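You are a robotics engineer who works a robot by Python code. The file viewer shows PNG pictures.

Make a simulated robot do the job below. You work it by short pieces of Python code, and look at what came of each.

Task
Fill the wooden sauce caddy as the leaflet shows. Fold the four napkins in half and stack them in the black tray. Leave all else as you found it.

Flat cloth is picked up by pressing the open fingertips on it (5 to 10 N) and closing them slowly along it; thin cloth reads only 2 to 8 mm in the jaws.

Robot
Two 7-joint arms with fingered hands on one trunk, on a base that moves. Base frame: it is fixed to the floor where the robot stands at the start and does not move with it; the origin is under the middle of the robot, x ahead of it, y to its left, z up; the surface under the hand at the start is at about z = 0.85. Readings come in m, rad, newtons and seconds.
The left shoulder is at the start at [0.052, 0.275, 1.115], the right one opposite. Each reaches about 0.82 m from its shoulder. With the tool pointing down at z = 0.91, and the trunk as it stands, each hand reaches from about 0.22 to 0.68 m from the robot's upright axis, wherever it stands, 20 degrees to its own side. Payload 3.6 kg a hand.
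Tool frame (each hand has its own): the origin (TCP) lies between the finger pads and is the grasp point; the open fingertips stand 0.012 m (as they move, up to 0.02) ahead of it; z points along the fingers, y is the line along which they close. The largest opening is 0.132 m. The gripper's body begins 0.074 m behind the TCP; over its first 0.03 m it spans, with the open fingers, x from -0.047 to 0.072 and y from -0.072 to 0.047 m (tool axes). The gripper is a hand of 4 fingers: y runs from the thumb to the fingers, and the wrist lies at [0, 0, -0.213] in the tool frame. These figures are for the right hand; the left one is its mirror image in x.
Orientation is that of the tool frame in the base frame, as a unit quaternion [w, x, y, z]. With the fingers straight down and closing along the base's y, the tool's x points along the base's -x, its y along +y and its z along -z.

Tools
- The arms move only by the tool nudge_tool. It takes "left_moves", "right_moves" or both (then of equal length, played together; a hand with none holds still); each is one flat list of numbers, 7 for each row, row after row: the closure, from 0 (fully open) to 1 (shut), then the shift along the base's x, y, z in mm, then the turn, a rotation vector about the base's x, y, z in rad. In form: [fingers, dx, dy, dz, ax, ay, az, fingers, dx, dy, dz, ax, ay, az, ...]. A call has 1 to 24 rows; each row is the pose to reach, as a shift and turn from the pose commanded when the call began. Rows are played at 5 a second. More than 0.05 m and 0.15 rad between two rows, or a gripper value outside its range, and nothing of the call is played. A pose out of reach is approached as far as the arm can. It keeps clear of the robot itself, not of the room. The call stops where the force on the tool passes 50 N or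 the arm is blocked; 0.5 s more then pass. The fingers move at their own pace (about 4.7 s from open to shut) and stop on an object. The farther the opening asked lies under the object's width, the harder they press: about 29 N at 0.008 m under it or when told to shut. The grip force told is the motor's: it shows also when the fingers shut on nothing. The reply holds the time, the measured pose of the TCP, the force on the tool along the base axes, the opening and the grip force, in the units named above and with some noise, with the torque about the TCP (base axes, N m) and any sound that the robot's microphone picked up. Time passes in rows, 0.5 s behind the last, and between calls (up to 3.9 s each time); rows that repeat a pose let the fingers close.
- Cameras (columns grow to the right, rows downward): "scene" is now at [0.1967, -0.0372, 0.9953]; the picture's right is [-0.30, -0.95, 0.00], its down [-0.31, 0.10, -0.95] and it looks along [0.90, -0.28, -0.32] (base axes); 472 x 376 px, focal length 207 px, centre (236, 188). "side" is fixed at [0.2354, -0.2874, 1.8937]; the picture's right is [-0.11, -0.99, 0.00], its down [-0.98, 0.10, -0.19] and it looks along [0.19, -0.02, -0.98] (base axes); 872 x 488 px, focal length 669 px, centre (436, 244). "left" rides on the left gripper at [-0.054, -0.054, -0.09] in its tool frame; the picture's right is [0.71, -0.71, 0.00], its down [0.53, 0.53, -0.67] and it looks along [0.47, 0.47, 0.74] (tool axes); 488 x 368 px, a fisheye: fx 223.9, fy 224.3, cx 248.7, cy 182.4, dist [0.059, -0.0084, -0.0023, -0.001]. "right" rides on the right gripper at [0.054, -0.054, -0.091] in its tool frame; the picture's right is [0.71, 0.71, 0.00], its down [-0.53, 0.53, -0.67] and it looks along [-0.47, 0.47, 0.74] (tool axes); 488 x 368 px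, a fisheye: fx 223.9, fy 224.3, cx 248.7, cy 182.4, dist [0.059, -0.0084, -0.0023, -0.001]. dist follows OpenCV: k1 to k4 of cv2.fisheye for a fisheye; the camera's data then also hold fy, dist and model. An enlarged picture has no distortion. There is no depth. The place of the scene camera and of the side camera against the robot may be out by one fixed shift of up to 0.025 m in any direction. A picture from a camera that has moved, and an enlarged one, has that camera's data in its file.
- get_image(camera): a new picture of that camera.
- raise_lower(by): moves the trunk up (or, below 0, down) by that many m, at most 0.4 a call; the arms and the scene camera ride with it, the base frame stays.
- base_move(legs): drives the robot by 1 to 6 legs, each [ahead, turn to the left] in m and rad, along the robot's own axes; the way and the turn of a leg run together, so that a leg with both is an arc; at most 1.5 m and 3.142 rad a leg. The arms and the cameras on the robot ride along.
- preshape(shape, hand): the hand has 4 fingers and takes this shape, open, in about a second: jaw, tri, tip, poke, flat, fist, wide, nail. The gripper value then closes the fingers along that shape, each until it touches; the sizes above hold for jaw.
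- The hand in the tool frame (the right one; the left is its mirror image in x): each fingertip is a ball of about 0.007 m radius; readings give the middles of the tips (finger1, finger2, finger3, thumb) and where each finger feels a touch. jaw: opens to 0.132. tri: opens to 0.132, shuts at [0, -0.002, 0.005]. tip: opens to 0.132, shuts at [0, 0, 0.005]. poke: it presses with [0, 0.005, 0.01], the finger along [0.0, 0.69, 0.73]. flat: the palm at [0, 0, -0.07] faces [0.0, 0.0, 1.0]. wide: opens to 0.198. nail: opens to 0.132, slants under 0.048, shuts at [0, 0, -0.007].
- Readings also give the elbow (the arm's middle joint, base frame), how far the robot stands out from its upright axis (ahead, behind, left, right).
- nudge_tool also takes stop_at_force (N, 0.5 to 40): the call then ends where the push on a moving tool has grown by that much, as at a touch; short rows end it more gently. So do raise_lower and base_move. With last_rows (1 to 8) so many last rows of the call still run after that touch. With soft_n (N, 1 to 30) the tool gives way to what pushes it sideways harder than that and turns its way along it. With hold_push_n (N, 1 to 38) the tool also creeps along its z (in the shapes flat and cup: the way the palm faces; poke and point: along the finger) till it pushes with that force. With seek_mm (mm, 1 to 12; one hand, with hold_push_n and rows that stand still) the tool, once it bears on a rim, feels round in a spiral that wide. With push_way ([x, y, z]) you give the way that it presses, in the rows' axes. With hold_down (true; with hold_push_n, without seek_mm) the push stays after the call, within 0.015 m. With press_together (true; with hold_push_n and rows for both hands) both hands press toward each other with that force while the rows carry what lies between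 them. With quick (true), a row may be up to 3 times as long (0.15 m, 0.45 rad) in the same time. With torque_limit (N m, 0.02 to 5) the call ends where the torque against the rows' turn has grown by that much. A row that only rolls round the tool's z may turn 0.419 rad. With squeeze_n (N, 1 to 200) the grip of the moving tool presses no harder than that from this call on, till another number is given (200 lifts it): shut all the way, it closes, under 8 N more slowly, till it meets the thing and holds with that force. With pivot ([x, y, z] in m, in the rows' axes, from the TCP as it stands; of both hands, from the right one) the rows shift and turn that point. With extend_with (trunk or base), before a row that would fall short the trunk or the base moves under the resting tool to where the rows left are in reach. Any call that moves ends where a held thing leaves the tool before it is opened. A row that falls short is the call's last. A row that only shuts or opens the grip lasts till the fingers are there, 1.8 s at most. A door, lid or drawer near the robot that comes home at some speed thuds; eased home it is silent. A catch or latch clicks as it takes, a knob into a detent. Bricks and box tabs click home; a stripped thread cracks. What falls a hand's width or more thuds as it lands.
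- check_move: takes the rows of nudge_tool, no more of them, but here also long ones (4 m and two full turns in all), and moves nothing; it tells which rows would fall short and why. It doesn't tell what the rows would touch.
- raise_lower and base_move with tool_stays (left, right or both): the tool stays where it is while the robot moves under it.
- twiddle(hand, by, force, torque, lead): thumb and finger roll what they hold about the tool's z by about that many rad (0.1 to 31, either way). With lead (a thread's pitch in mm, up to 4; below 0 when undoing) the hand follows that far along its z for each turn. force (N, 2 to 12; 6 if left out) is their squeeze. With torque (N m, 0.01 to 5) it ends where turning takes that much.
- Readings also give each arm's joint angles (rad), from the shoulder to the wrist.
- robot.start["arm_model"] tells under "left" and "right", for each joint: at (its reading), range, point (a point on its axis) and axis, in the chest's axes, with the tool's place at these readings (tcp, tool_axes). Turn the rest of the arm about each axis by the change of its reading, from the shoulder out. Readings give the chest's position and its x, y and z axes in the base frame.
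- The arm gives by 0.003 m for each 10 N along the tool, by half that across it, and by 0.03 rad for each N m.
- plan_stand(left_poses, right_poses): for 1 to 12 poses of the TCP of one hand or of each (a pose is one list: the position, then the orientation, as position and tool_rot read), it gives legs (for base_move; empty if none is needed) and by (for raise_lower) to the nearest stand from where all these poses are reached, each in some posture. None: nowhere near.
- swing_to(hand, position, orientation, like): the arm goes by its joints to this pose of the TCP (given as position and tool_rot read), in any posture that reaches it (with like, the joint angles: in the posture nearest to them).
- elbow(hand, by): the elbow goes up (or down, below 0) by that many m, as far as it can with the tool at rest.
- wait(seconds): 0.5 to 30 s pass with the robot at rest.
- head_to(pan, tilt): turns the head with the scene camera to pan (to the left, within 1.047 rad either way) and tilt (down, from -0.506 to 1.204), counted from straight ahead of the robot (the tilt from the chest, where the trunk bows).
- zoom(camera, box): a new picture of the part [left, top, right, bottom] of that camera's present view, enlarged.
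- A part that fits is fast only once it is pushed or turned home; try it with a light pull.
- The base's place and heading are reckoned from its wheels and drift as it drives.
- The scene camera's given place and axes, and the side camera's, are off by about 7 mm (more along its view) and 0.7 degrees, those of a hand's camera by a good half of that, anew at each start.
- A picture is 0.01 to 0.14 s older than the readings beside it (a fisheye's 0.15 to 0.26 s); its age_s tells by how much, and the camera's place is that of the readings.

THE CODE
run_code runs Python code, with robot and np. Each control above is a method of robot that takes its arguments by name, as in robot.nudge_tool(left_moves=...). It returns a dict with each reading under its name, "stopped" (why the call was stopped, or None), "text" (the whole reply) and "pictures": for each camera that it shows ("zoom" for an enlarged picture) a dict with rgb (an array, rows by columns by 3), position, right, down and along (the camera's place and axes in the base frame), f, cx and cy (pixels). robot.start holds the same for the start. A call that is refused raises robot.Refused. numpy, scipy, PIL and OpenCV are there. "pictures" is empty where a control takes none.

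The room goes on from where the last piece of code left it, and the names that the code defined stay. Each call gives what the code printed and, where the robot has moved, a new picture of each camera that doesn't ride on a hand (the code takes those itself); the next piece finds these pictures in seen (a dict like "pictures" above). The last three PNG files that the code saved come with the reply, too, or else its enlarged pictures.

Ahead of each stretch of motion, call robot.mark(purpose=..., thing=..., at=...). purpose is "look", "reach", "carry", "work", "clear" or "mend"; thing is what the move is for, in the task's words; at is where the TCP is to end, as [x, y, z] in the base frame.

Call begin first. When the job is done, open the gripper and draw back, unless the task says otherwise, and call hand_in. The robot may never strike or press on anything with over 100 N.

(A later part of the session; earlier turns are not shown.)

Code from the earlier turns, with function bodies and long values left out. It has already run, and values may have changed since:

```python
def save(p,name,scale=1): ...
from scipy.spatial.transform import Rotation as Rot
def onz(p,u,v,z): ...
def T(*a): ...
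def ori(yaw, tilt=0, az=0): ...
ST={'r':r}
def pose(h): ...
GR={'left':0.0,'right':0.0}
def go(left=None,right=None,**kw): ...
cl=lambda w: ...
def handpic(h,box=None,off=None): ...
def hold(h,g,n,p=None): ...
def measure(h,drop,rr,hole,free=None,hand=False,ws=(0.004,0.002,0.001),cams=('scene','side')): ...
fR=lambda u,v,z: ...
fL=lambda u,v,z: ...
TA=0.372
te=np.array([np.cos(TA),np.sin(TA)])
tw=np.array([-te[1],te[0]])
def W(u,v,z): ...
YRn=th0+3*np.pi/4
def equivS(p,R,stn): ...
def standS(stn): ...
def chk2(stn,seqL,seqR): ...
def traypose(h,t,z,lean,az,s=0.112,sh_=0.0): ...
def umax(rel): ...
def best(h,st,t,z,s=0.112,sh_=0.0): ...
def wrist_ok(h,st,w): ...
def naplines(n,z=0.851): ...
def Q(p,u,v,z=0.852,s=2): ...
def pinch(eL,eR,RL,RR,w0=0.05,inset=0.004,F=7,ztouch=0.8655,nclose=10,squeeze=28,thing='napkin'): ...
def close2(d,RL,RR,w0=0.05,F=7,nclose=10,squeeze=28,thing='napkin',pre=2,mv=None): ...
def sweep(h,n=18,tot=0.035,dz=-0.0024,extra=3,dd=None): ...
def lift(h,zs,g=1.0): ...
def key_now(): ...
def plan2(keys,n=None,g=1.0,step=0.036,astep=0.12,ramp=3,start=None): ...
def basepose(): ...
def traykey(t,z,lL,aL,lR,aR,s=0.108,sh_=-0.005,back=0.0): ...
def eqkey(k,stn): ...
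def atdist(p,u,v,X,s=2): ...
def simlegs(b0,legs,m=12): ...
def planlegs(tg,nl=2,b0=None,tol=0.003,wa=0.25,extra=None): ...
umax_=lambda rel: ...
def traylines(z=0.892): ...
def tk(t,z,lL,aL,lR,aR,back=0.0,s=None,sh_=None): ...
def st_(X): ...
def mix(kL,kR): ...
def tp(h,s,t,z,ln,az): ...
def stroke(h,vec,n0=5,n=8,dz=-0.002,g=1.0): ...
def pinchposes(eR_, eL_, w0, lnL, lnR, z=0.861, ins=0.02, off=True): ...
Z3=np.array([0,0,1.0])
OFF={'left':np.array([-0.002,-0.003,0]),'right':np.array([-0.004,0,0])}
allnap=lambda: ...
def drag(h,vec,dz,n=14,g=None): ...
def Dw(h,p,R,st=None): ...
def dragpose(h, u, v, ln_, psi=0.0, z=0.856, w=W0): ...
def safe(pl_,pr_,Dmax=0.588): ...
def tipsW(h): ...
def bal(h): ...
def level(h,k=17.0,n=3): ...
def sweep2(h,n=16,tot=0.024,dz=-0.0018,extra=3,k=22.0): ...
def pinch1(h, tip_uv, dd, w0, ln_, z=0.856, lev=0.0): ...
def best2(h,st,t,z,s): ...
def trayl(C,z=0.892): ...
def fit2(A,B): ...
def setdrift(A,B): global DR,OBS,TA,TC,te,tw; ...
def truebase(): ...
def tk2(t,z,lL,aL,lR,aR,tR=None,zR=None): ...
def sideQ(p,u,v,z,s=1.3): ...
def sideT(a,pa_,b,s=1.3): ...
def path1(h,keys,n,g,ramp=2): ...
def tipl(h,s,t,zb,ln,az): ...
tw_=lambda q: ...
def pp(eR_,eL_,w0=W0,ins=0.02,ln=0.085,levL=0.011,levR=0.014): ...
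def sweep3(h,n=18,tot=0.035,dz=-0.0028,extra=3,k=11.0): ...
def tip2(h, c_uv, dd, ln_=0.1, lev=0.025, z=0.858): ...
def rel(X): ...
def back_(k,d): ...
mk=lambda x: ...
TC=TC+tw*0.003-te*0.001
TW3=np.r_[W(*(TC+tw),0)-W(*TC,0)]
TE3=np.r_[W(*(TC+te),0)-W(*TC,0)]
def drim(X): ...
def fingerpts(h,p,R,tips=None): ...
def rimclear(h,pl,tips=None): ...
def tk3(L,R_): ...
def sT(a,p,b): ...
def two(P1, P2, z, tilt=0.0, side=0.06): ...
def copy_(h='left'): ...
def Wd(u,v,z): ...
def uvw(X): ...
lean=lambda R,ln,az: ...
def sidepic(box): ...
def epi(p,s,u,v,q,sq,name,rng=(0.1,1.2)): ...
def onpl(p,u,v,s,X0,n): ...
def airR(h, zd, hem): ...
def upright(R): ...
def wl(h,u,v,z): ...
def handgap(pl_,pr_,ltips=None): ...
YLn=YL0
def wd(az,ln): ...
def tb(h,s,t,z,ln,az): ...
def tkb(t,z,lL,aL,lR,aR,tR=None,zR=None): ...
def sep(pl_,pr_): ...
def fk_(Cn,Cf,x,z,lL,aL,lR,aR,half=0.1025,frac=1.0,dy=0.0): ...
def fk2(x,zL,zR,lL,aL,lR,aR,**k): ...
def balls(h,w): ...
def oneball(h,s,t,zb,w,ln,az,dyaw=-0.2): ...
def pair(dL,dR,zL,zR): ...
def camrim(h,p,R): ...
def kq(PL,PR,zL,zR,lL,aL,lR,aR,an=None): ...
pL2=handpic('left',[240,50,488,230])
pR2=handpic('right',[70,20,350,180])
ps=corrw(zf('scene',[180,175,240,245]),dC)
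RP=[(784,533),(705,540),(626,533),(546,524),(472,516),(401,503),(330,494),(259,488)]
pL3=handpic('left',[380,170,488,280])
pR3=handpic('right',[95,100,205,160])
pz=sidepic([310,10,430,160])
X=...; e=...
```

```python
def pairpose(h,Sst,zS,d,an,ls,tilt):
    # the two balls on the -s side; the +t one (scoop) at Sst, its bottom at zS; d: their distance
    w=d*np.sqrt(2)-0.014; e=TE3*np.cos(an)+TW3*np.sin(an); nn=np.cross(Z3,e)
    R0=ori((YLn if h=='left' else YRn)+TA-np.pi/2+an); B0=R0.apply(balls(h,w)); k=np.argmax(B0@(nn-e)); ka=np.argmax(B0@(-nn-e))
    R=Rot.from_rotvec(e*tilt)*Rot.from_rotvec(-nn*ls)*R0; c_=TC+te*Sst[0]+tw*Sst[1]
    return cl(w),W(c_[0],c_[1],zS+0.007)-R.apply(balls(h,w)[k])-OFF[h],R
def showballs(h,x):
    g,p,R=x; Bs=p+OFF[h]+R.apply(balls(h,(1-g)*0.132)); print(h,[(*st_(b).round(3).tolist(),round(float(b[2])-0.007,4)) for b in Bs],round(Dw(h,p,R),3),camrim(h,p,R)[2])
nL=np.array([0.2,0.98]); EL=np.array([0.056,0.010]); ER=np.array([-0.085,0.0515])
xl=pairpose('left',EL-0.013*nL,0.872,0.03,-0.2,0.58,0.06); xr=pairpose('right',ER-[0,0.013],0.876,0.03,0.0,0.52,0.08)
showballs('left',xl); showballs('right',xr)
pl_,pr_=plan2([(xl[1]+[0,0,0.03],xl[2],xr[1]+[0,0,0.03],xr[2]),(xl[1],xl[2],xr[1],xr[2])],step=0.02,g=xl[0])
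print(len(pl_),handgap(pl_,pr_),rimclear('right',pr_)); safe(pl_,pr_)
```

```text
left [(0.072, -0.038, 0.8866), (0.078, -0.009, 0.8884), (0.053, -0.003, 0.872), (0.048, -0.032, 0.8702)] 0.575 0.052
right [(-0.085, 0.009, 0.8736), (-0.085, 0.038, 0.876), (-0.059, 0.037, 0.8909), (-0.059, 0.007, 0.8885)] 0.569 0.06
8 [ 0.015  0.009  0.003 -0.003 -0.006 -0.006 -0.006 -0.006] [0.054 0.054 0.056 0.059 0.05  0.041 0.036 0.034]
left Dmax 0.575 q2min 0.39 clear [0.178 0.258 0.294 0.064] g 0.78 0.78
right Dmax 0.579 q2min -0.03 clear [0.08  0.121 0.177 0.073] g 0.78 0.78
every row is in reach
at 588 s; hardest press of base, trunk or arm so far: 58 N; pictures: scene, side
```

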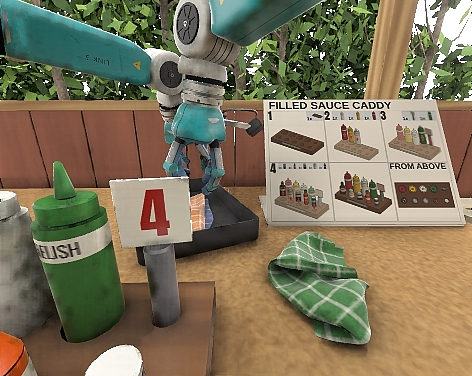

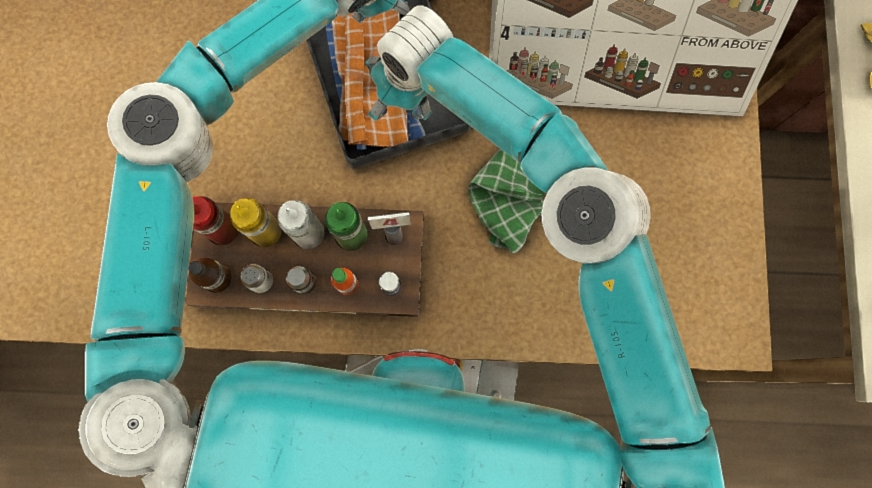

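```python
EL=np.array([0.066,0.008]); ER=np.array([-0.087,0.052])
anL,anR=-0.3,0.17; lsL,lsR=0.55,0.58
nL=np.array([-np.sin(anL),np.cos(anL)]); nR=np.array([-np.sin(anR),np.cos(anR)])
xl=pairpose('left',EL-0.013*nL,0.872,0.03,anL,lsL,0.05); xr=pairpose('right',ER-0.014*nR,0.876,0.03,anR,lsR,0.08)
showballs('left',xl); showballs('right',xr)
pl_,pr_=plan2([(xl[1]+[0,0,0.03],xl[2],xr[1]+[0,0,0.03],xr[2]),(xl[1],xl[2],xr[1],xr[2])],step=0.02,g=xl[0])
print(len(pl_),handgap(pl_,pr_),rimclear('right',pr_)); ok=safe(pl_,pr_)
```

```text
left [(0.078, -0.041, 0.8862), (0.086, -0.013, 0.8877), (0.062, -0.004, 0.872), (0.053, -0.033, 0.8705)] 0.579 0.054
right [(-0.08, 0.009, 0.8736), (-0.085, 0.038, 0.876), (-0.06, 0.041, 0.8924), (-0.055, 0.012, 0.89)] 0.563 0.056
10 [0.017 0.017 0.016 0.014 0.012 0.011 0.01  0.01  0.01  0.01 ] [0.055 0.056 0.058 0.06  0.063 0.059 0.049 0.04  0.034 0.032]
left Dmax 0.579 q2min 0.4 clear [0.187 0.268 0.293 0.063] g 0.78 0.78
right Dmax 0.579 q2min 0.03 clear [0.08  0.121 0.177 0.075] g 0.78 0.78
every row is in reach
at 588 s; hardest press of base, trunk or arm so far: 58 N; pictures: scene, side
```

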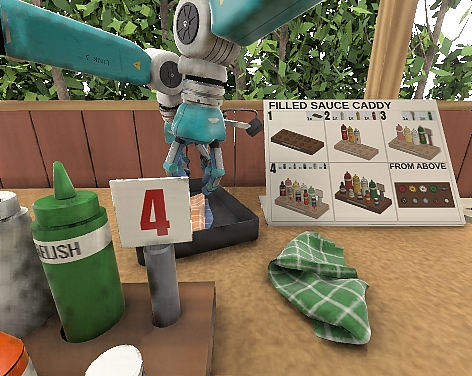

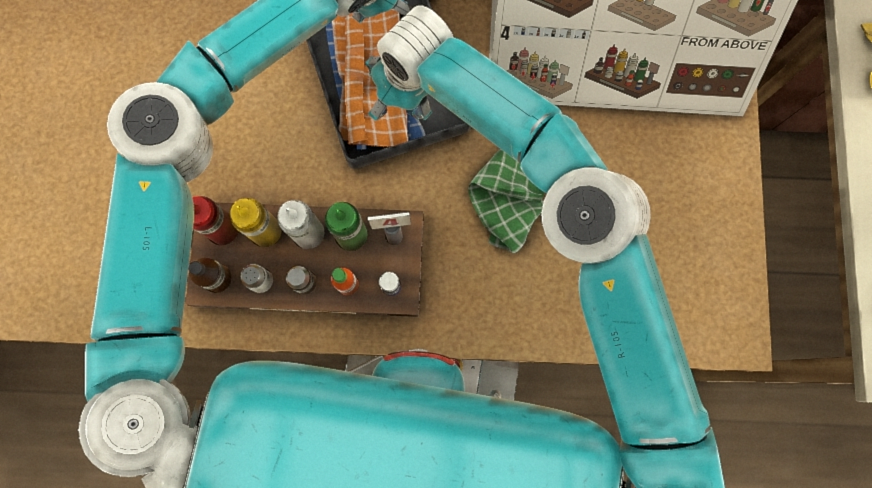

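```python
robot.mark(purpose='mend',thing='orange napkin (flip the turned-over hem)',at=[float(x) for x in xl[1]])
go(pl_,pr_)
F0={h:np.array(ST['r'][h+'_force']) for h in('left','right')}; TQ0={h:np.array(ST['r'][h+'_wrist_torque']) for h in('left','right')}
go([(xl[0],xl[1]-[0,0,0.005],xl[2])]*9,[(xr[0],xr[1]-[0,0,0.007],xr[2])]*9,hold_push_n=2.5,push_way=[0,0,-1])
def tipsS(h): print(h,[(*st_(b).round(4).tolist(),round(float(b[2])-0.007,4)) for b in tipsW(h)],(np.array(ST['r'][h+'_force'])-F0[h]).round(1))
tipsS('left'); tipsS('right')
pL=handpic('left',[200,60,440,280]); save(pL,'b.png',2)
pR=handpic('right',[150,60,390,280]); save(pR,'c.png',2)
pz=sidepic([310,0,440,160]); save(pz,'a.png',1.3)
```

```text
left t 590.9 pos [0.8342, -0.2185, 0.8901] zdir [ 0.525  0.032 -0.851] yaw -0.732 F [-0.4, 0.0, 0.3] w 0.0294 grip 0.0 q [1.447, 0.412, -1.515, 0.801, -1.984, 1.023, -1.295]
right t 590.9 pos [0.6894, -0.2164, 0.8944] zdir [ 0.463  0.304 -0.833] yaw 1.138 F [-0.2, 0.2, -0.7] w 0.0282 grip 0.0 q [1.738, 0.037, -1.885, 0.937, -1.426, 0.564, 1.457]
left joints allow a turn about the tool's z of: [1.745, -4.538]
right joints allow a turn about the tool's z of: [1.571, -1.047]
hardest press of base, trunk or arm so far: 58 N
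stops so far: 2
left t 593.2 pos [0.8349, -0.2184, 0.8772] zdir [ 0.519  0.037 -0.854] yaw -0.733 F [-0.8, 0.2, 0.5] w 0.0294 grip 0.0 q [1.429, 0.384, -1.518, 0.752, -1.983, 1.007, -1.314]
right t 593.2 pos [0.6892, -0.2172, 0.8758] zdir [ 0.463  0.304 -0.833] yaw 1.138 F [-0.1, 0.3, -0.2] w 0.0282 grip 0.0 q [1.702, 0.014, -1.901, 0.902, -1.438, 0.545, 1.45]
left joints allow a turn about the tool's z of: [1.745, -4.538]
right joints allow a turn about the tool's z of: [1.222, -1.047]
hardest press of base, trunk or arm so far: 58 N
stops so far: 2
left [(0.0779, -0.0413, 0.8732), (0.0863, -0.0128, 0.8739), (0.0627, -0.0042, 0.8591), (0.0535, -0.0334, 0.857)] [-0.4  0.2  0.2]
right [(-0.0801, 0.0091, 0.8561), (-0.0844, 0.0372, 0.8581), (-0.0609, 0.041, 0.8736), (-0.0554, 0.0116, 0.8715)] [0.1 0.1 0.5]
at 593 s; hardest press of base, trunk or arm so far: 58 N; pictures: scene, side, b.png, c.png, a.png
```

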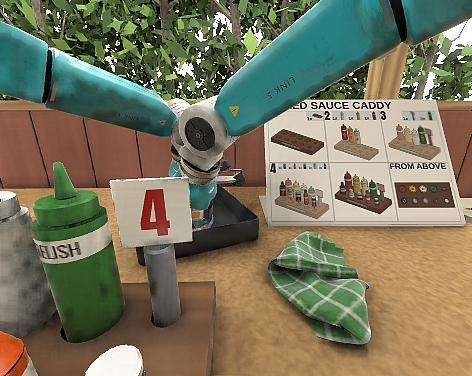

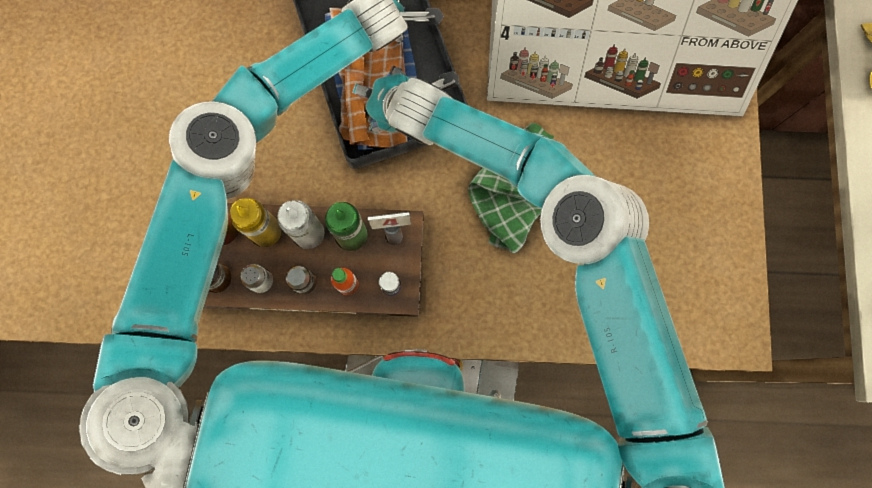

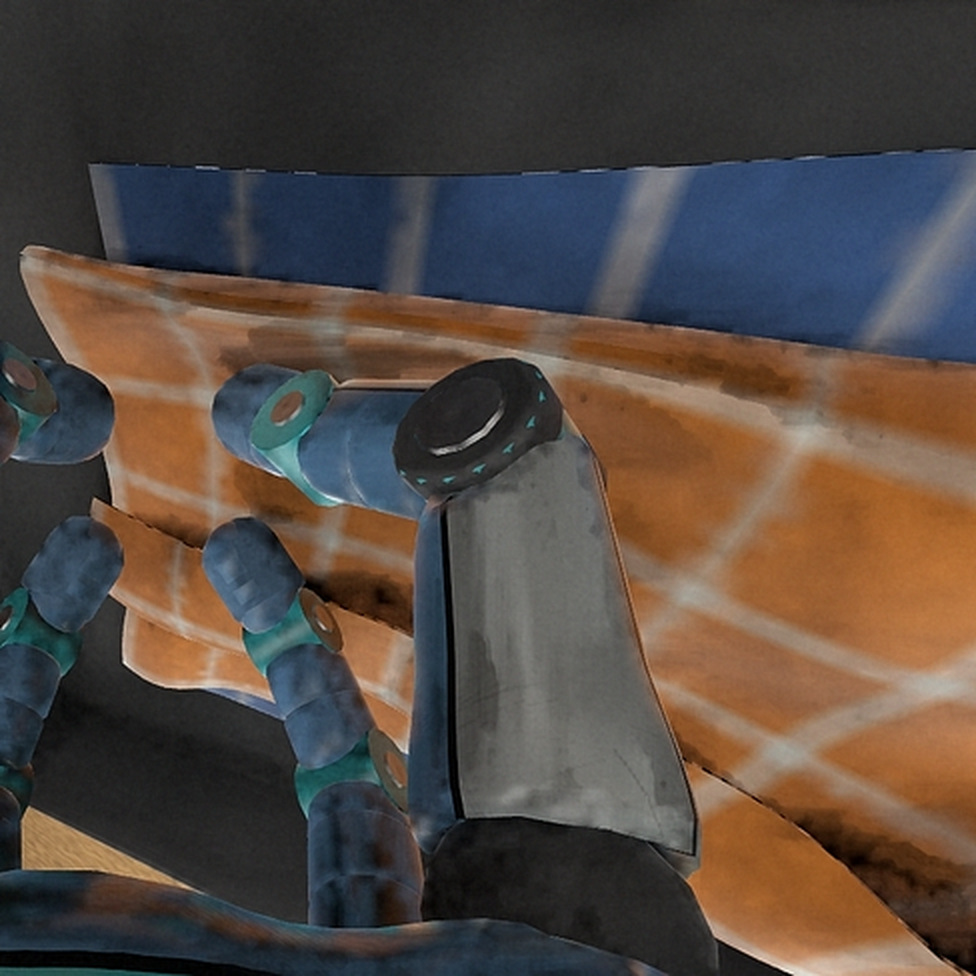

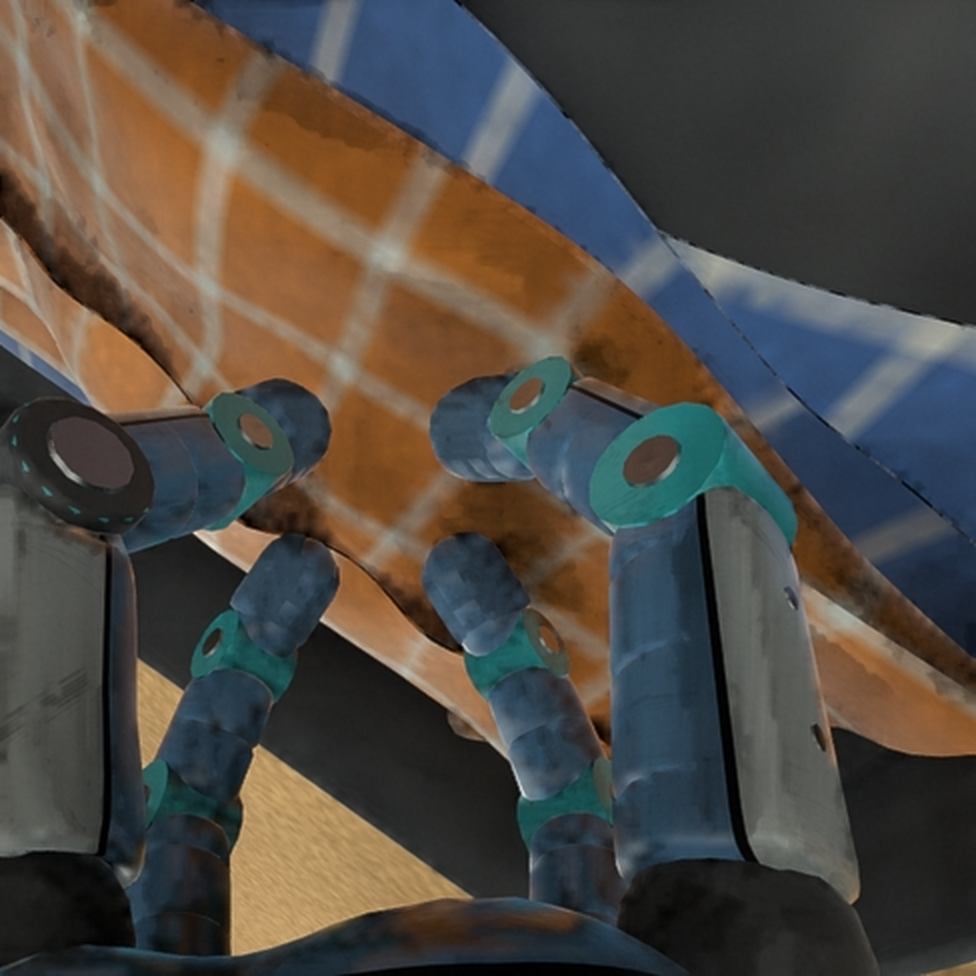

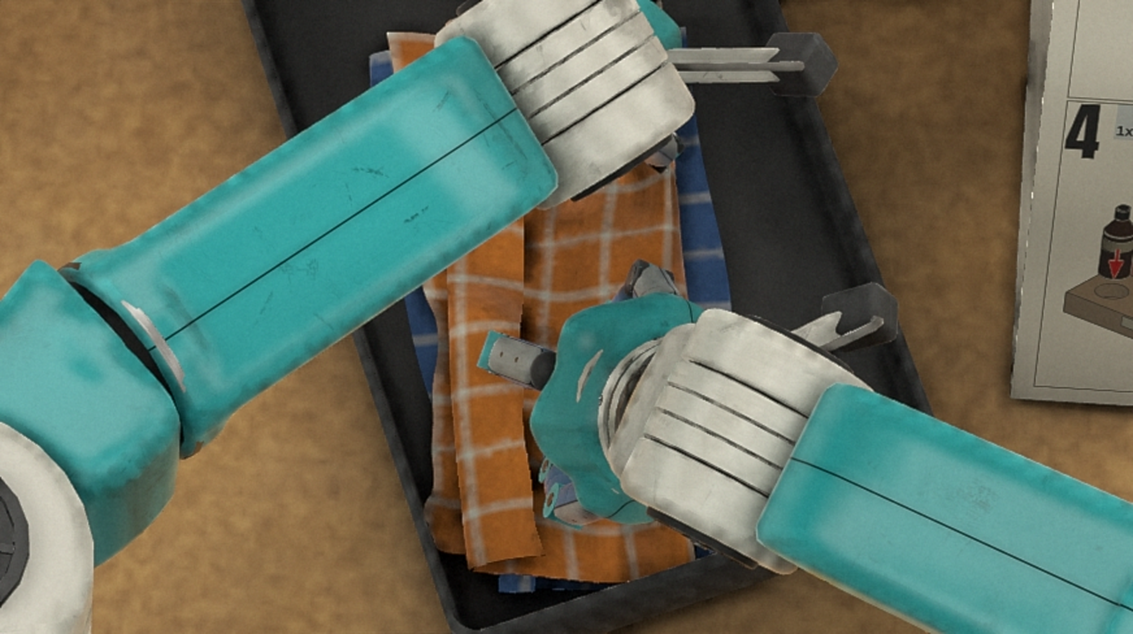

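```python
SL0=np.array([0.0627,-0.0042]); SR0=np.array([-0.0844,0.0372])
fs=[0,0,0,0,0]+list(np.linspace(0,1,7)[1:])+[1]
pl_=[pairpose('left',SL0+nL*0.015*f,0.858,0.03+0.016*f,anL,lsL,0.0018/(0.03+0.016*f)) for f in fs]
pr_=[pairpose('right',SR0+nR*0.005*f,0.857,0.03+0.019*f,anR,lsR,0.002/(0.03+0.019*f)) for f in fs]
print(handgap(pl_,pr_)[-1])
if safe(pl_,pr_):
    go(pl_,pr_,hold_push_n=2.5,push_way=[0,0,-1])
    tipsS('left'); tipsS('right')
    pL=handpic('left',[200,60,440,280]); save(pL,'b.png',2)
    pR=handpic('right',[150,60,390,280]); save(pR,'c.png',2)
    pz=sidepic([310,0,440,160]); save(pz,'a.png',1.3)
```

```text
0.014
left Dmax 0.584 q2min 0.37 clear [0.184 0.27  0.294 0.053] g 0.78 0.61
right Dmax 0.574 q2min -0.02 clear [0.073 0.124 0.2   0.065] g 0.78 0.58
every row is in reach
left t 596.1 pos [0.8407, -0.2115, 0.8774] zdir [ 0.522  0.026 -0.853] yaw -0.73 F [-0.8, 0.1, 0.2] w 0.0494 grip 0.0 q [1.422, 0.391, -1.511, 0.731, -1.972, 0.984, -1.34]
right t 596.1 pos [0.699, -0.2173, 0.8778] zdir [ 0.48   0.271 -0.835] yaw 1.141 F [-1.3, 1.8, 6.7] w 0.0566 grip 0.0 q [1.695, -0.028, -1.895, 0.817, -1.429, 0.581, 1.405]
left joints allow a turn about the tool's z of: [1.571, -4.538]
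right joints allow a turn about the tool's z of: [0.349, -1.047]
hardest press of base, trunk or arm so far: 58 N
stops so far: 2
left [(0.0869, -0.0408, 0.8758), (0.0975, -0.0046, 0.8776), (0.0684, 0.0035, 0.8574), (0.0539, -0.0323, 0.8544)] [-0.4  0.1 -0.1]
right [(-0.0777, -0.0055, 0.8525), (-0.0868, 0.0447, 0.8527), (-0.044, 0.0494, 0.8814), (-0.0367, 0.001, 0.8786)] [-1.1  1.6  7.4]
at 597 s; hardest press of base, trunk or arm so far: 58 N; pictures: scene, side, b.png, c.png, a.png
```

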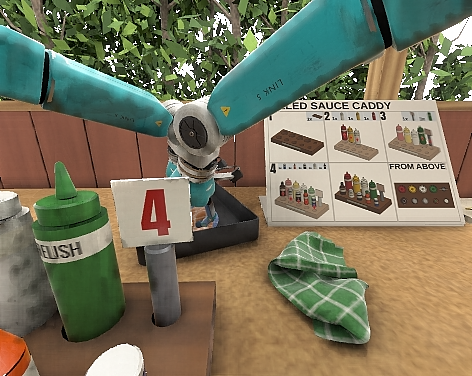

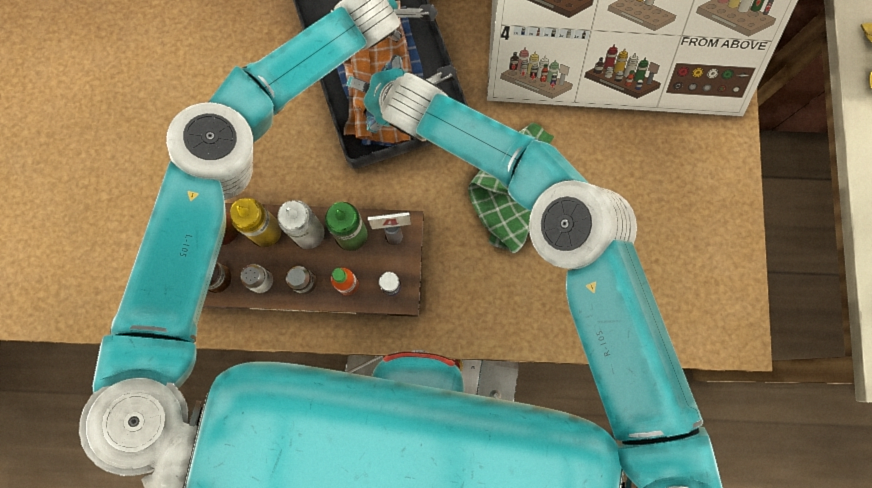

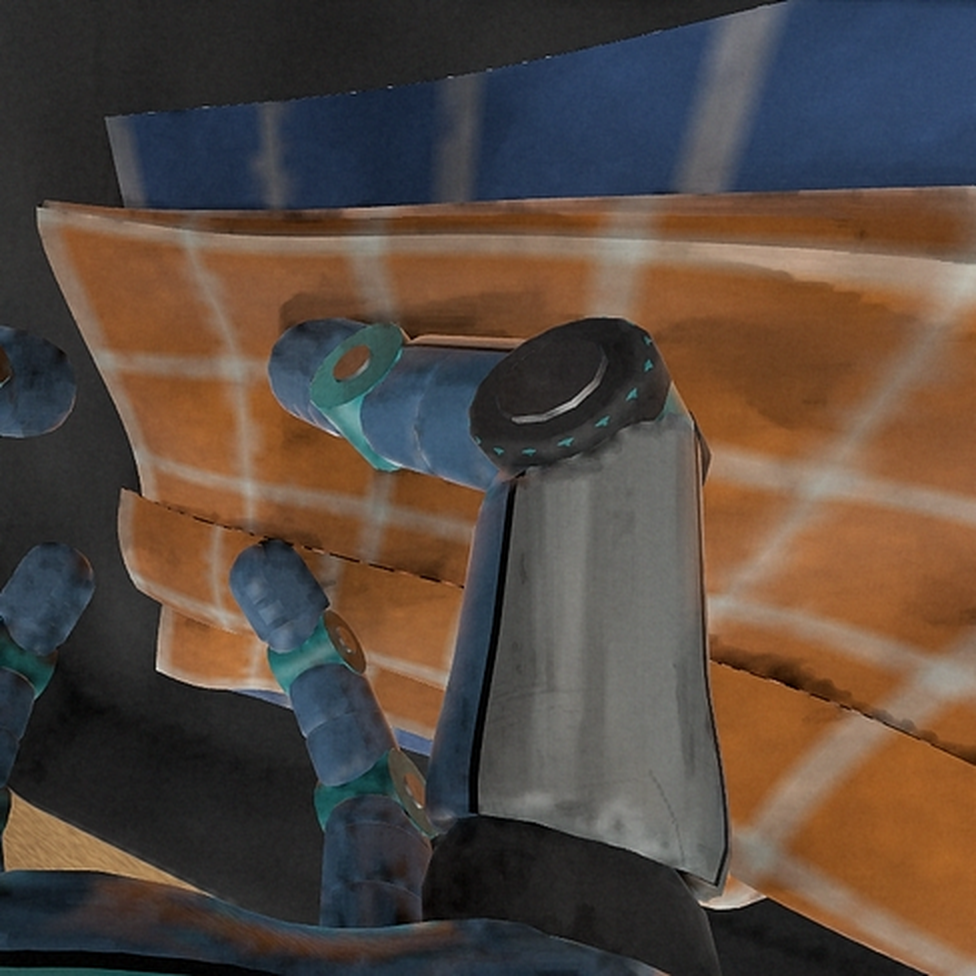

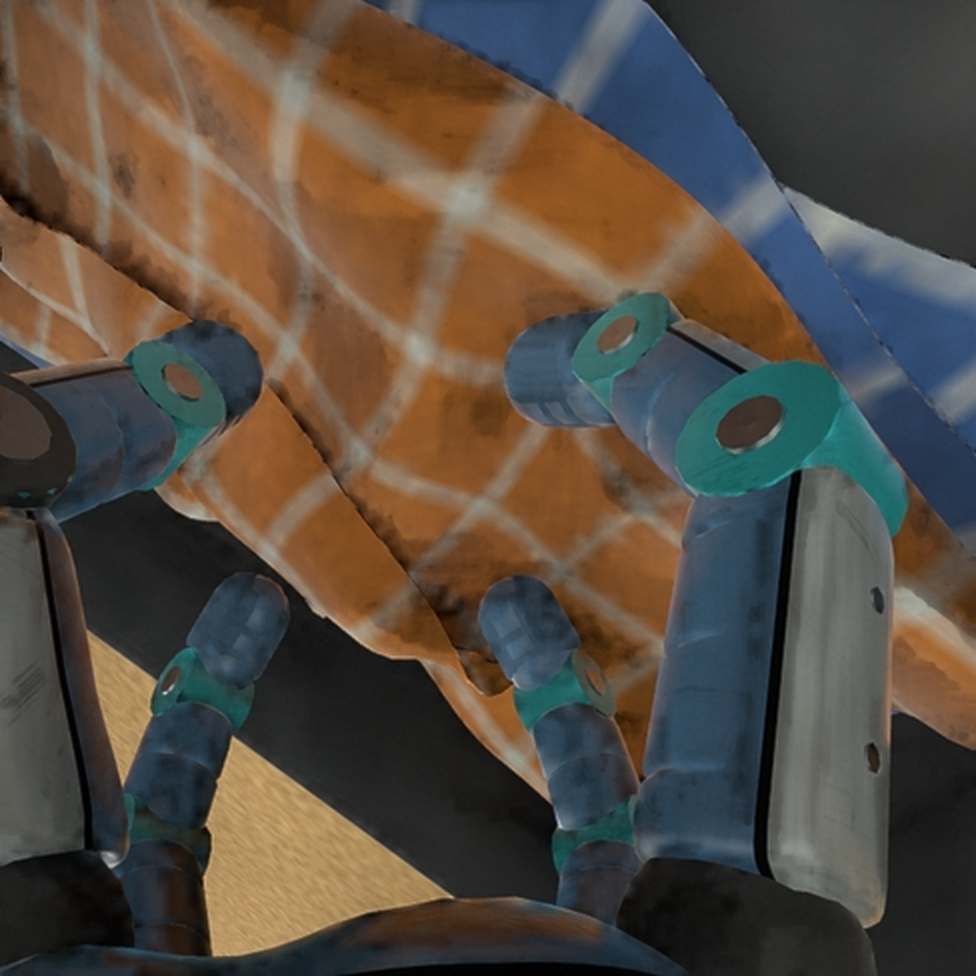

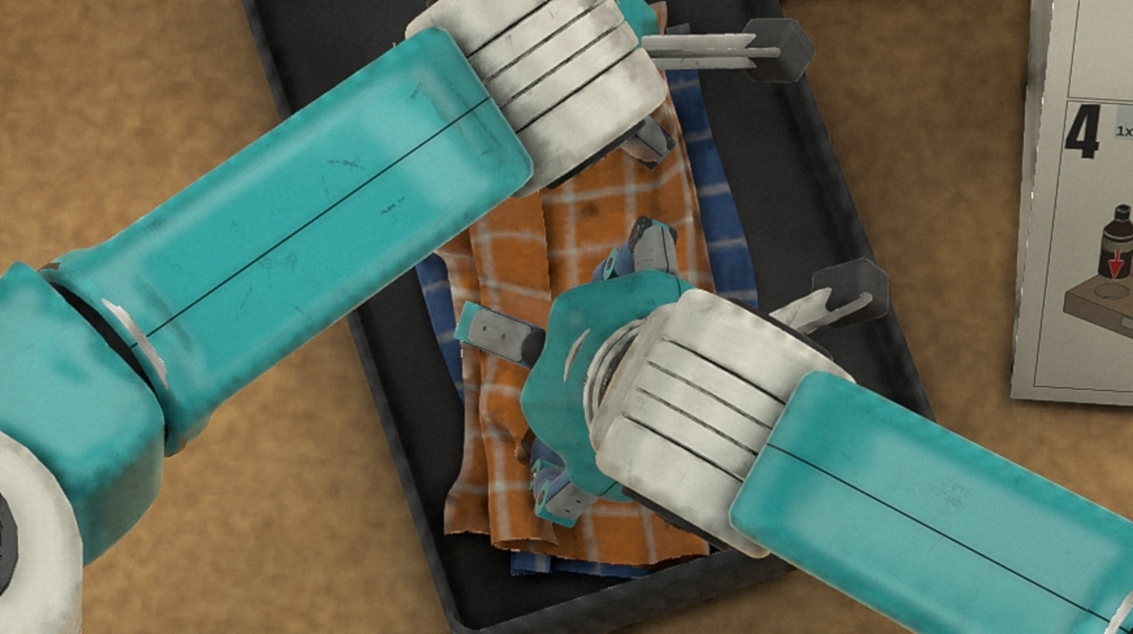

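```python
S1=np.array([0.061,-0.0155])
x0=pairpose('left',[0.066,0.0],0.866,0.04,anL,lsL,0.05); x1=pairpose('left',S1,0.866,0.03,anL,lsL,0.03); x2=pairpose('left',S1,0.8535,0.03,anL,lsL,0.02)
pl_=[(x1[0],)+x0[1:],x1,x1,(x1[0],(x1[1]+x2[1])/2,x2[2]),x2]
if safe(pl_,None):
    go(pl_,None)
    go([x2]*7,None,hold_push_n=3.5,push_way=[0,0,-1])
    tipsS('left'); tipsS('right')
    pL=handpic('left',[200,60,440,280]); save(pL,'b.png',2)
```

```text
left Dmax 0.588 q2min 0.33 clear [0.186 0.272 0.298 0.047] g 0.78 0.78
every row is in reach
left t 598.2 pos [0.8368, -0.2293, 0.8729] zdir [ 0.526  0.012 -0.85 ] yaw -0.725 F [-0.3, -0.1, 2.1] w 0.027 grip 0.1 q [1.422, 0.344, -1.511, 0.691, -1.976, 0.97, -1.326]
left joints allow a turn about the tool's z of: [1.571, -4.538]
hardest press of base, trunk or arm so far: 58 N
stops so far: 2
left t 600.1 pos [0.8367, -0.2294, 0.8729] zdir [ 0.527  0.014 -0.85 ] yaw -0.713 F [0.0, 0.5, 4.9] w 0.0278 grip 0.0 q [1.422, 0.34, -1.511, 0.686, -1.976, 0.972, -1.318]
left joints allow a turn about the tool's z of: [1.571, -4.538]
hardest press of base, trunk or arm so far: 58 N
stops so far: 2
left [(0.0768, -0.0521, 0.868), (0.0839, -0.024, 0.8699), (0.0621, -0.0167, 0.8543), (0.0533, -0.0439, 0.8538)] [0.4 0.5 4.6]
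right [(-0.0763, -0.0053, 0.8526), (-0.0839, 0.0422, 0.8543), (-0.044, 0.049, 0.8814), (-0.0369, 0.0005, 0.8788)] [-0.9  0.3  7.2]
at 600 s; hardest press of base, trunk or arm so far: 58 N; pictures: scene, side, b.png
```

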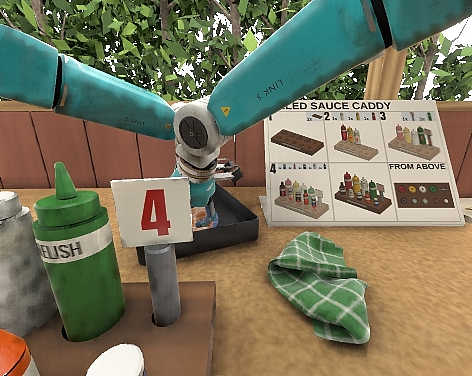

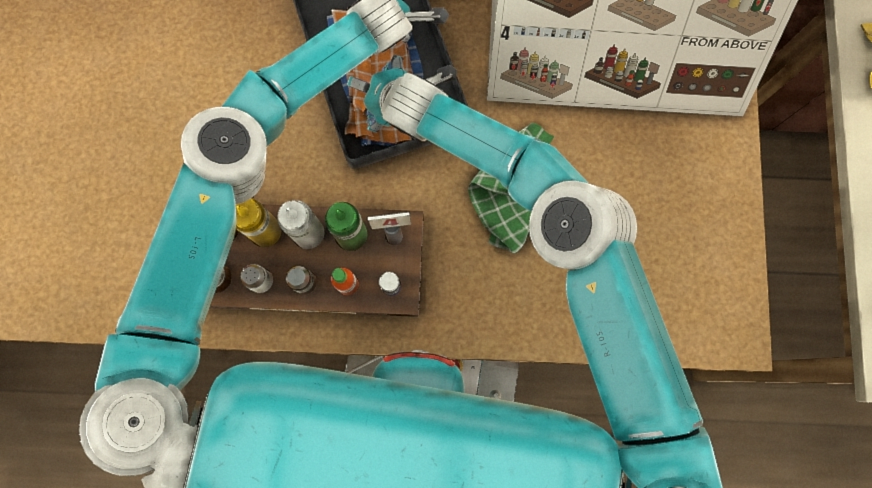

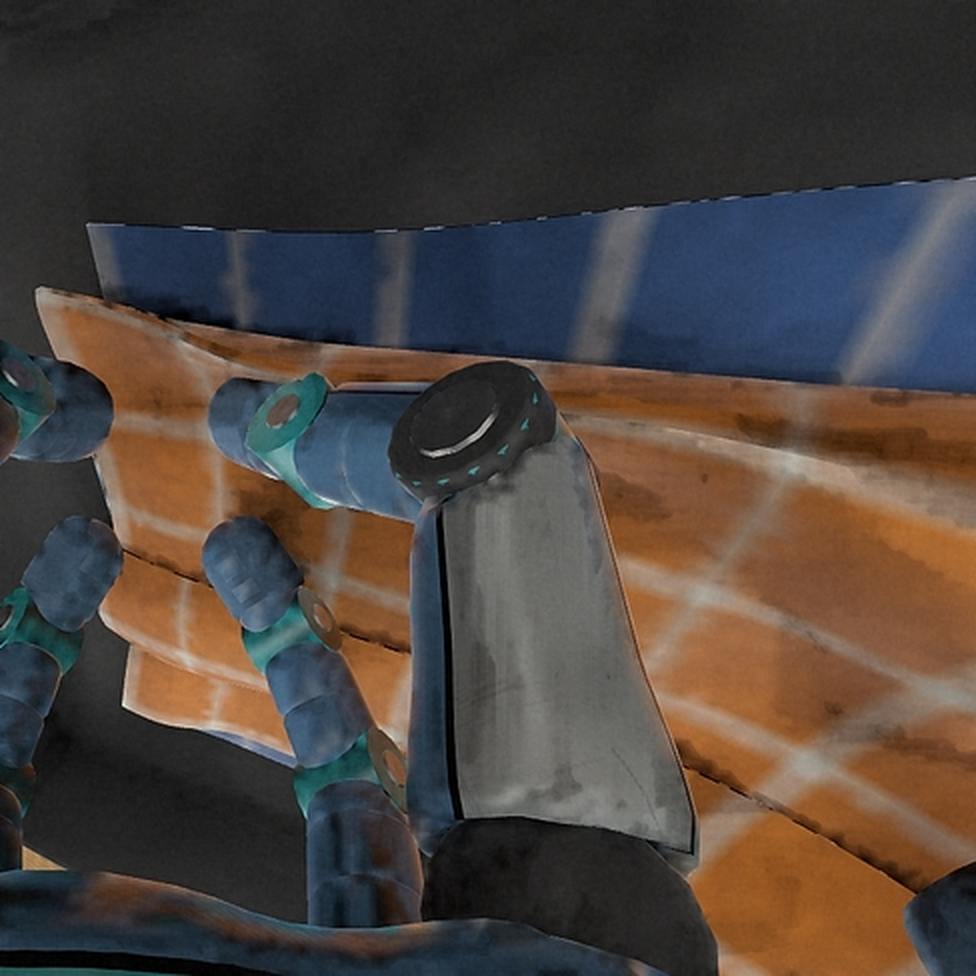

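```python
S1=np.array([0.0621,-0.0167])
fs=list(np.linspace(0,1,6)[1:])+[1,1]
pl_=[pairpose('left',S1+nL*0.013*f,0.8542,0.0295+0.014*f,anL,lsL+0.02*f,0.0012/(0.03+0.014*f)) for f in fs]
if safe(pl_,None,Dmax=0.59):
    go(pl_,None,hold_push_n=3.5,push_way=[0,0,-1])
    tipsS('left'); tipsS('right')
    pL=handpic('left',[240,140,360,260]); save(pL,'b.png',2)
    pR=handpic('right',[0,0,488,368]); save(pR,'c.png',2)
```

```text
left Dmax 0.591 q2min 0.31 clear [0.188 0.274 0.301 0.047] g 0.76 0.64
every row is in reach
at 600 s; hardest press of base, trunk or arm so far: 58 N; pictures: scene, side
```

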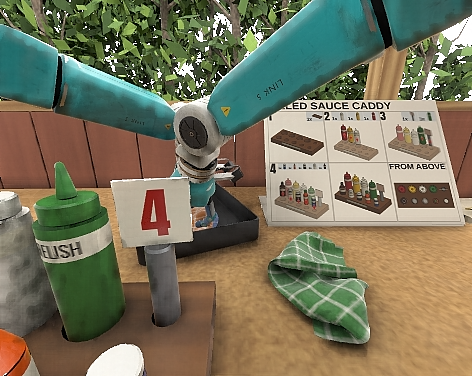

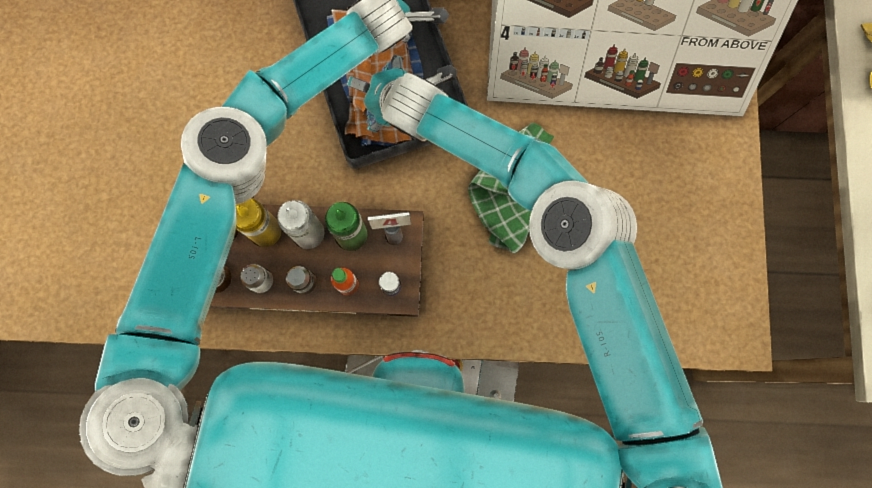

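```python
pl_=[pairpose('left',S1+nL*0.013*f,0.8542,0.0295+0.014*f,anL,lsL+0.05*f,0.001/(0.03+0.014*f)) for f in fs]
print(handgap(pl_,hold('right',GR['right'],len(pl_))))
if safe(pl_,None,Dmax=0.59):
    go(pl_,None,hold_push_n=3.5,push_way=[0,0,-1])
    tipsS('left'); tipsS('right')
    pL=handpic('left',[240,140,360,260]); save(pL,'b.png',2)
    pR=handpic('right',[0,0,488,368]); save(pR,'c.png',2)
```

```text
[0.003 0.003 0.002 0.002 0.002 0.002 0.002]
left Dmax 0.589 q2min 0.32 clear [0.182 0.274 0.298 0.047] g 0.76 0.64
every row is in reach
left t 602.0 pos [0.8426, -0.2241, 0.8762] zdir [ 0.561  0.011 -0.828] yaw -0.709 F [-1.0, 0.1, 0.5] w 0.041 grip 0.1 q [1.422, 0.37, -1.529, 0.731, -2.014, 0.948, -1.279]
left joints allow a turn about the tool's z of: [1.745, -4.538]
hardest press of base, trunk or arm so far: 58 N
stops so far: 2
left [(0.0811, -0.0459, 0.8745), (0.089, -0.0203, 0.8744), (0.0687, -0.0132, 0.8608), (0.0556, -0.0417, 0.8565)] [-0.6  0.1  0.2]
right [(-0.0761, -0.0054, 0.8523), (-0.0837, 0.0421, 0.854), (-0.0439, 0.0489, 0.8811), (-0.0367, 0.0005, 0.8785)] [-1.   0.2  6.6]
at 602 s; hardest press of base, trunk or arm so far: 58 N; pictures: scene, side, b.png, c.png
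```

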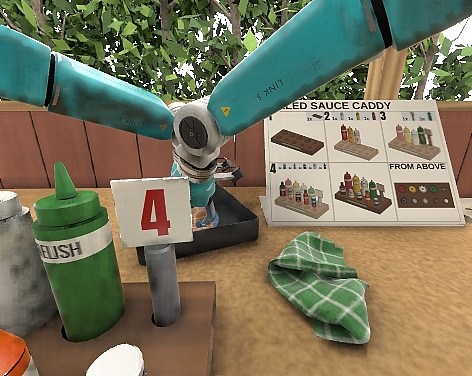

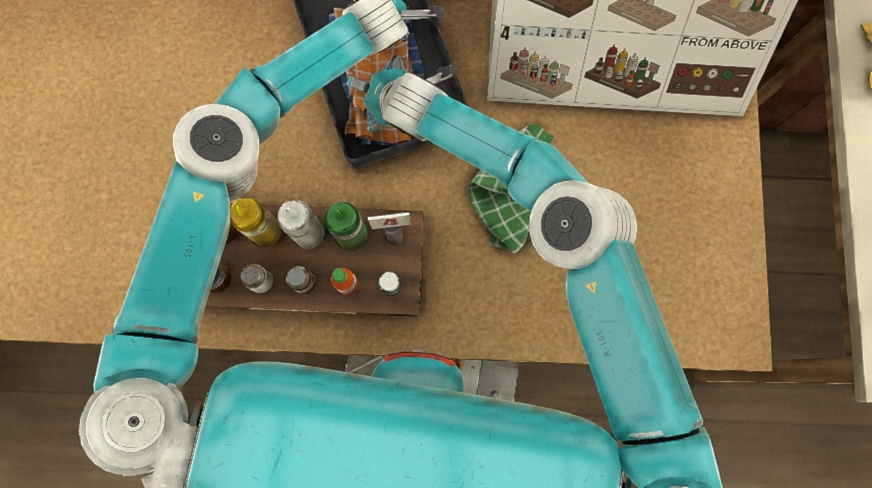

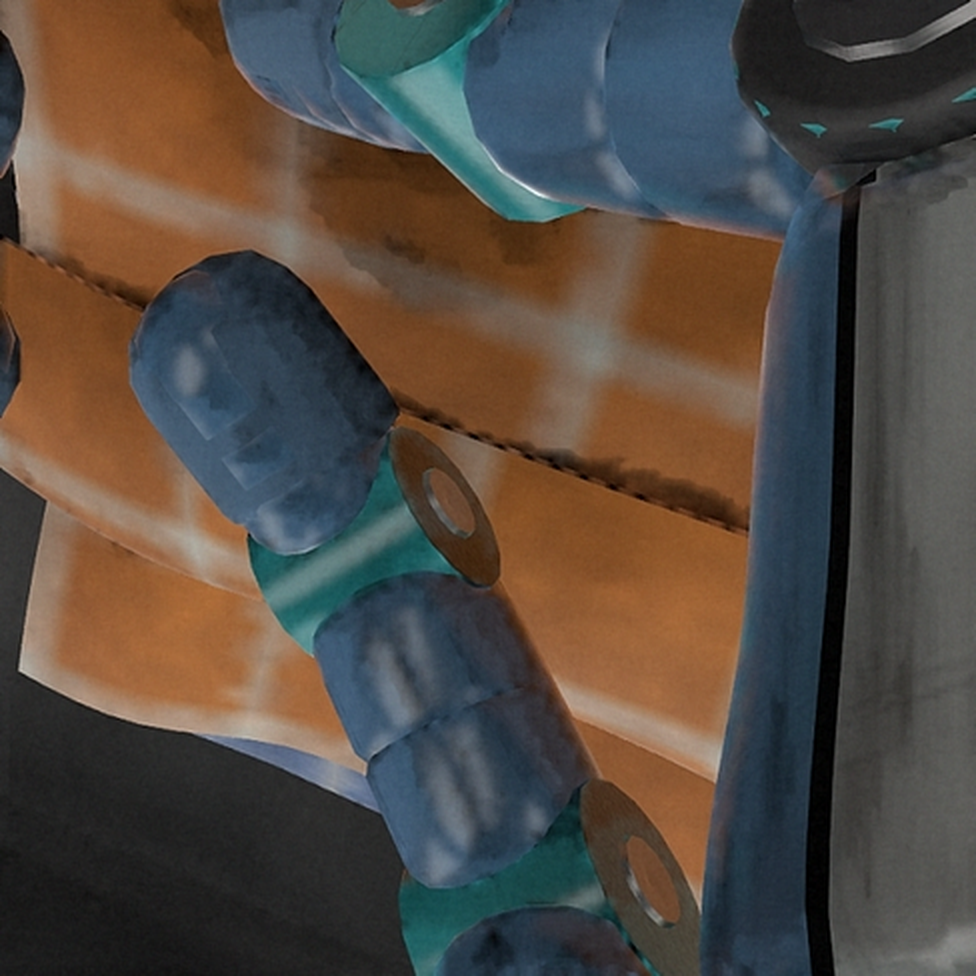

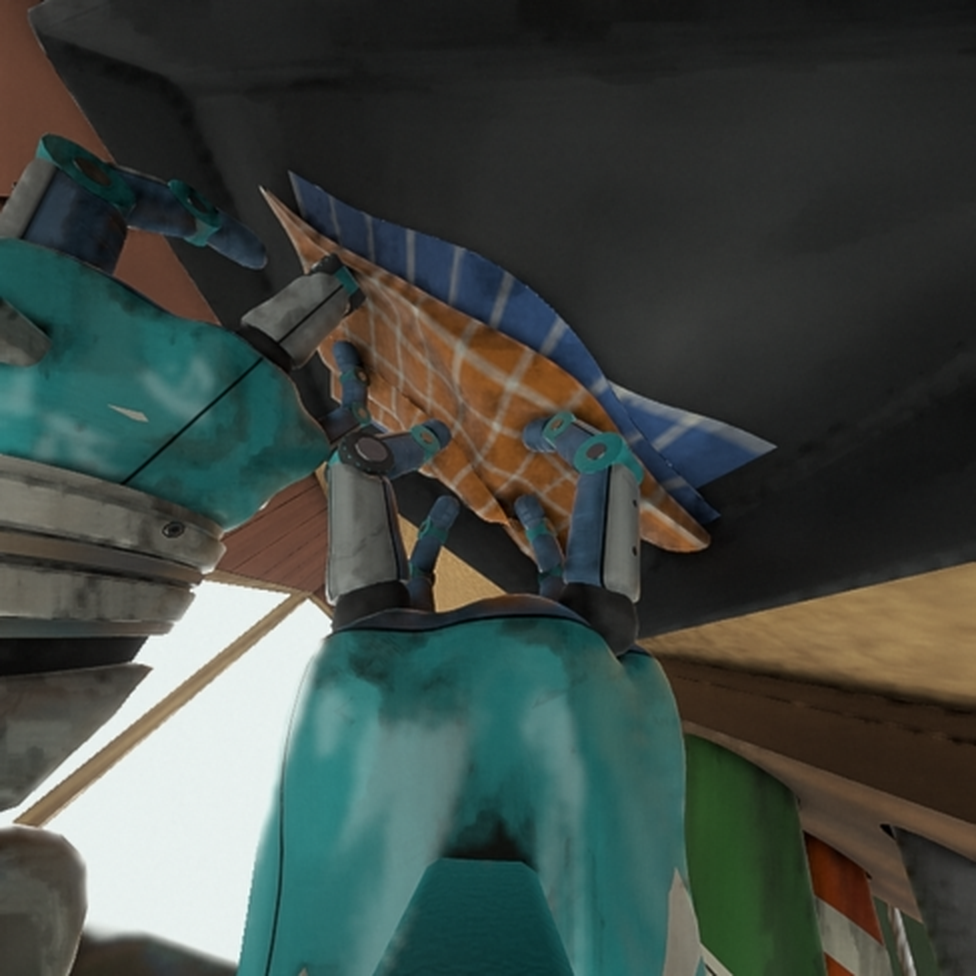

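```python
def about(h,k,dv,rv):
    p,R=pose(h); c=tipsW(h)[k]-OFF[h]; Rr=Rot.from_rotvec(rv); return (GR[h],c+dv+Rr.apply(p-c),Rr*R)
eR3=TE3*np.cos(-0.1)+TW3*np.sin(-0.1); nR3=np.cross(Z3,eR3)
pr_=[about('right',1,nR3*a+Z3*b,eR3*c) for a,b,c in[(0.002,0.004,0.03),(0.005,0.009,0.07),(0.009,0.014,0.11),(0.014,0.018,0.15),(0.019,0.020,0.18)]]
eL3=TE3*np.cos(anL)+TW3*np.sin(anL); nL3=np.cross(Z3,eL3)
pl_=[about('left',3,-Z3*0.003,-eL3*0.06)]*5
print(handgap(pl_,pr_))
if safe(pl_,pr_,Dmax=0.59):
    go(pl_,pr_)
    tipsS('left'); tipsS('right')
    pL=handpic('left',[200,60,488,330]); save(pL,'b.png',2)
    pR=handpic('right',[130,80,390,300]); save(pR,'c.png',2)
    pz=sidepic([310,0,440,160]); save(pz,'a.png',1.3)
```

```text
[ 0.002  0.    -0.001 -0.002 -0.002]
left Dmax 0.581 q2min 0.4 clear [0.18  0.276 0.296 0.049] g 0.64 0.64
right Dmax 0.574 q2min -0.02 clear [0.081 0.129 0.205 0.069] g 0.58 0.58
every row is in reach
left t 604.6 pos [0.8436, -0.2236, 0.8766] zdir [ 0.561 -0.04  -0.827] yaw -0.694 F [-0.1, 0.3, 6.7] w 0.0477 grip 0.0 q [1.408, 0.412, -1.511, 0.782, -2.012, 0.908, -1.255]
right t 604.6 pos [0.6963, -0.2021, 0.8905] zdir [ 0.452  0.414 -0.79 ] yaw 1.091 F [-0.1, 0.2, -0.8] w 0.0542 grip 0.0 q [1.651, 0.031, -1.798, 0.862, -1.37, 0.506, 1.354]
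left joints allow a turn about the tool's z of: [1.745, -4.538]
right joints allow a turn about the tool's z of: [1.745, -1.047]
hardest press of base, trunk or arm so far: 58 N
stops so far: 2
left [(0.0875, -0.0562, 0.8787), (0.1004, -0.0148, 0.8766), (0.067, -0.0061, 0.8528), (0.0535, -0.0466, 0.854)] [0.3 0.3 6.4]
right [(-0.0745, 0.0134, 0.8593), (-0.0817, 0.0607, 0.8707), (-0.0424, 0.0623, 0.8993), (-0.0351, 0.0152, 0.888)] [ 0.1  0.  -0.1]
at 605 s; hardest press of base, trunk or arm so far: 58 N; pictures: scene, side, b.png, c.png, a.png
```

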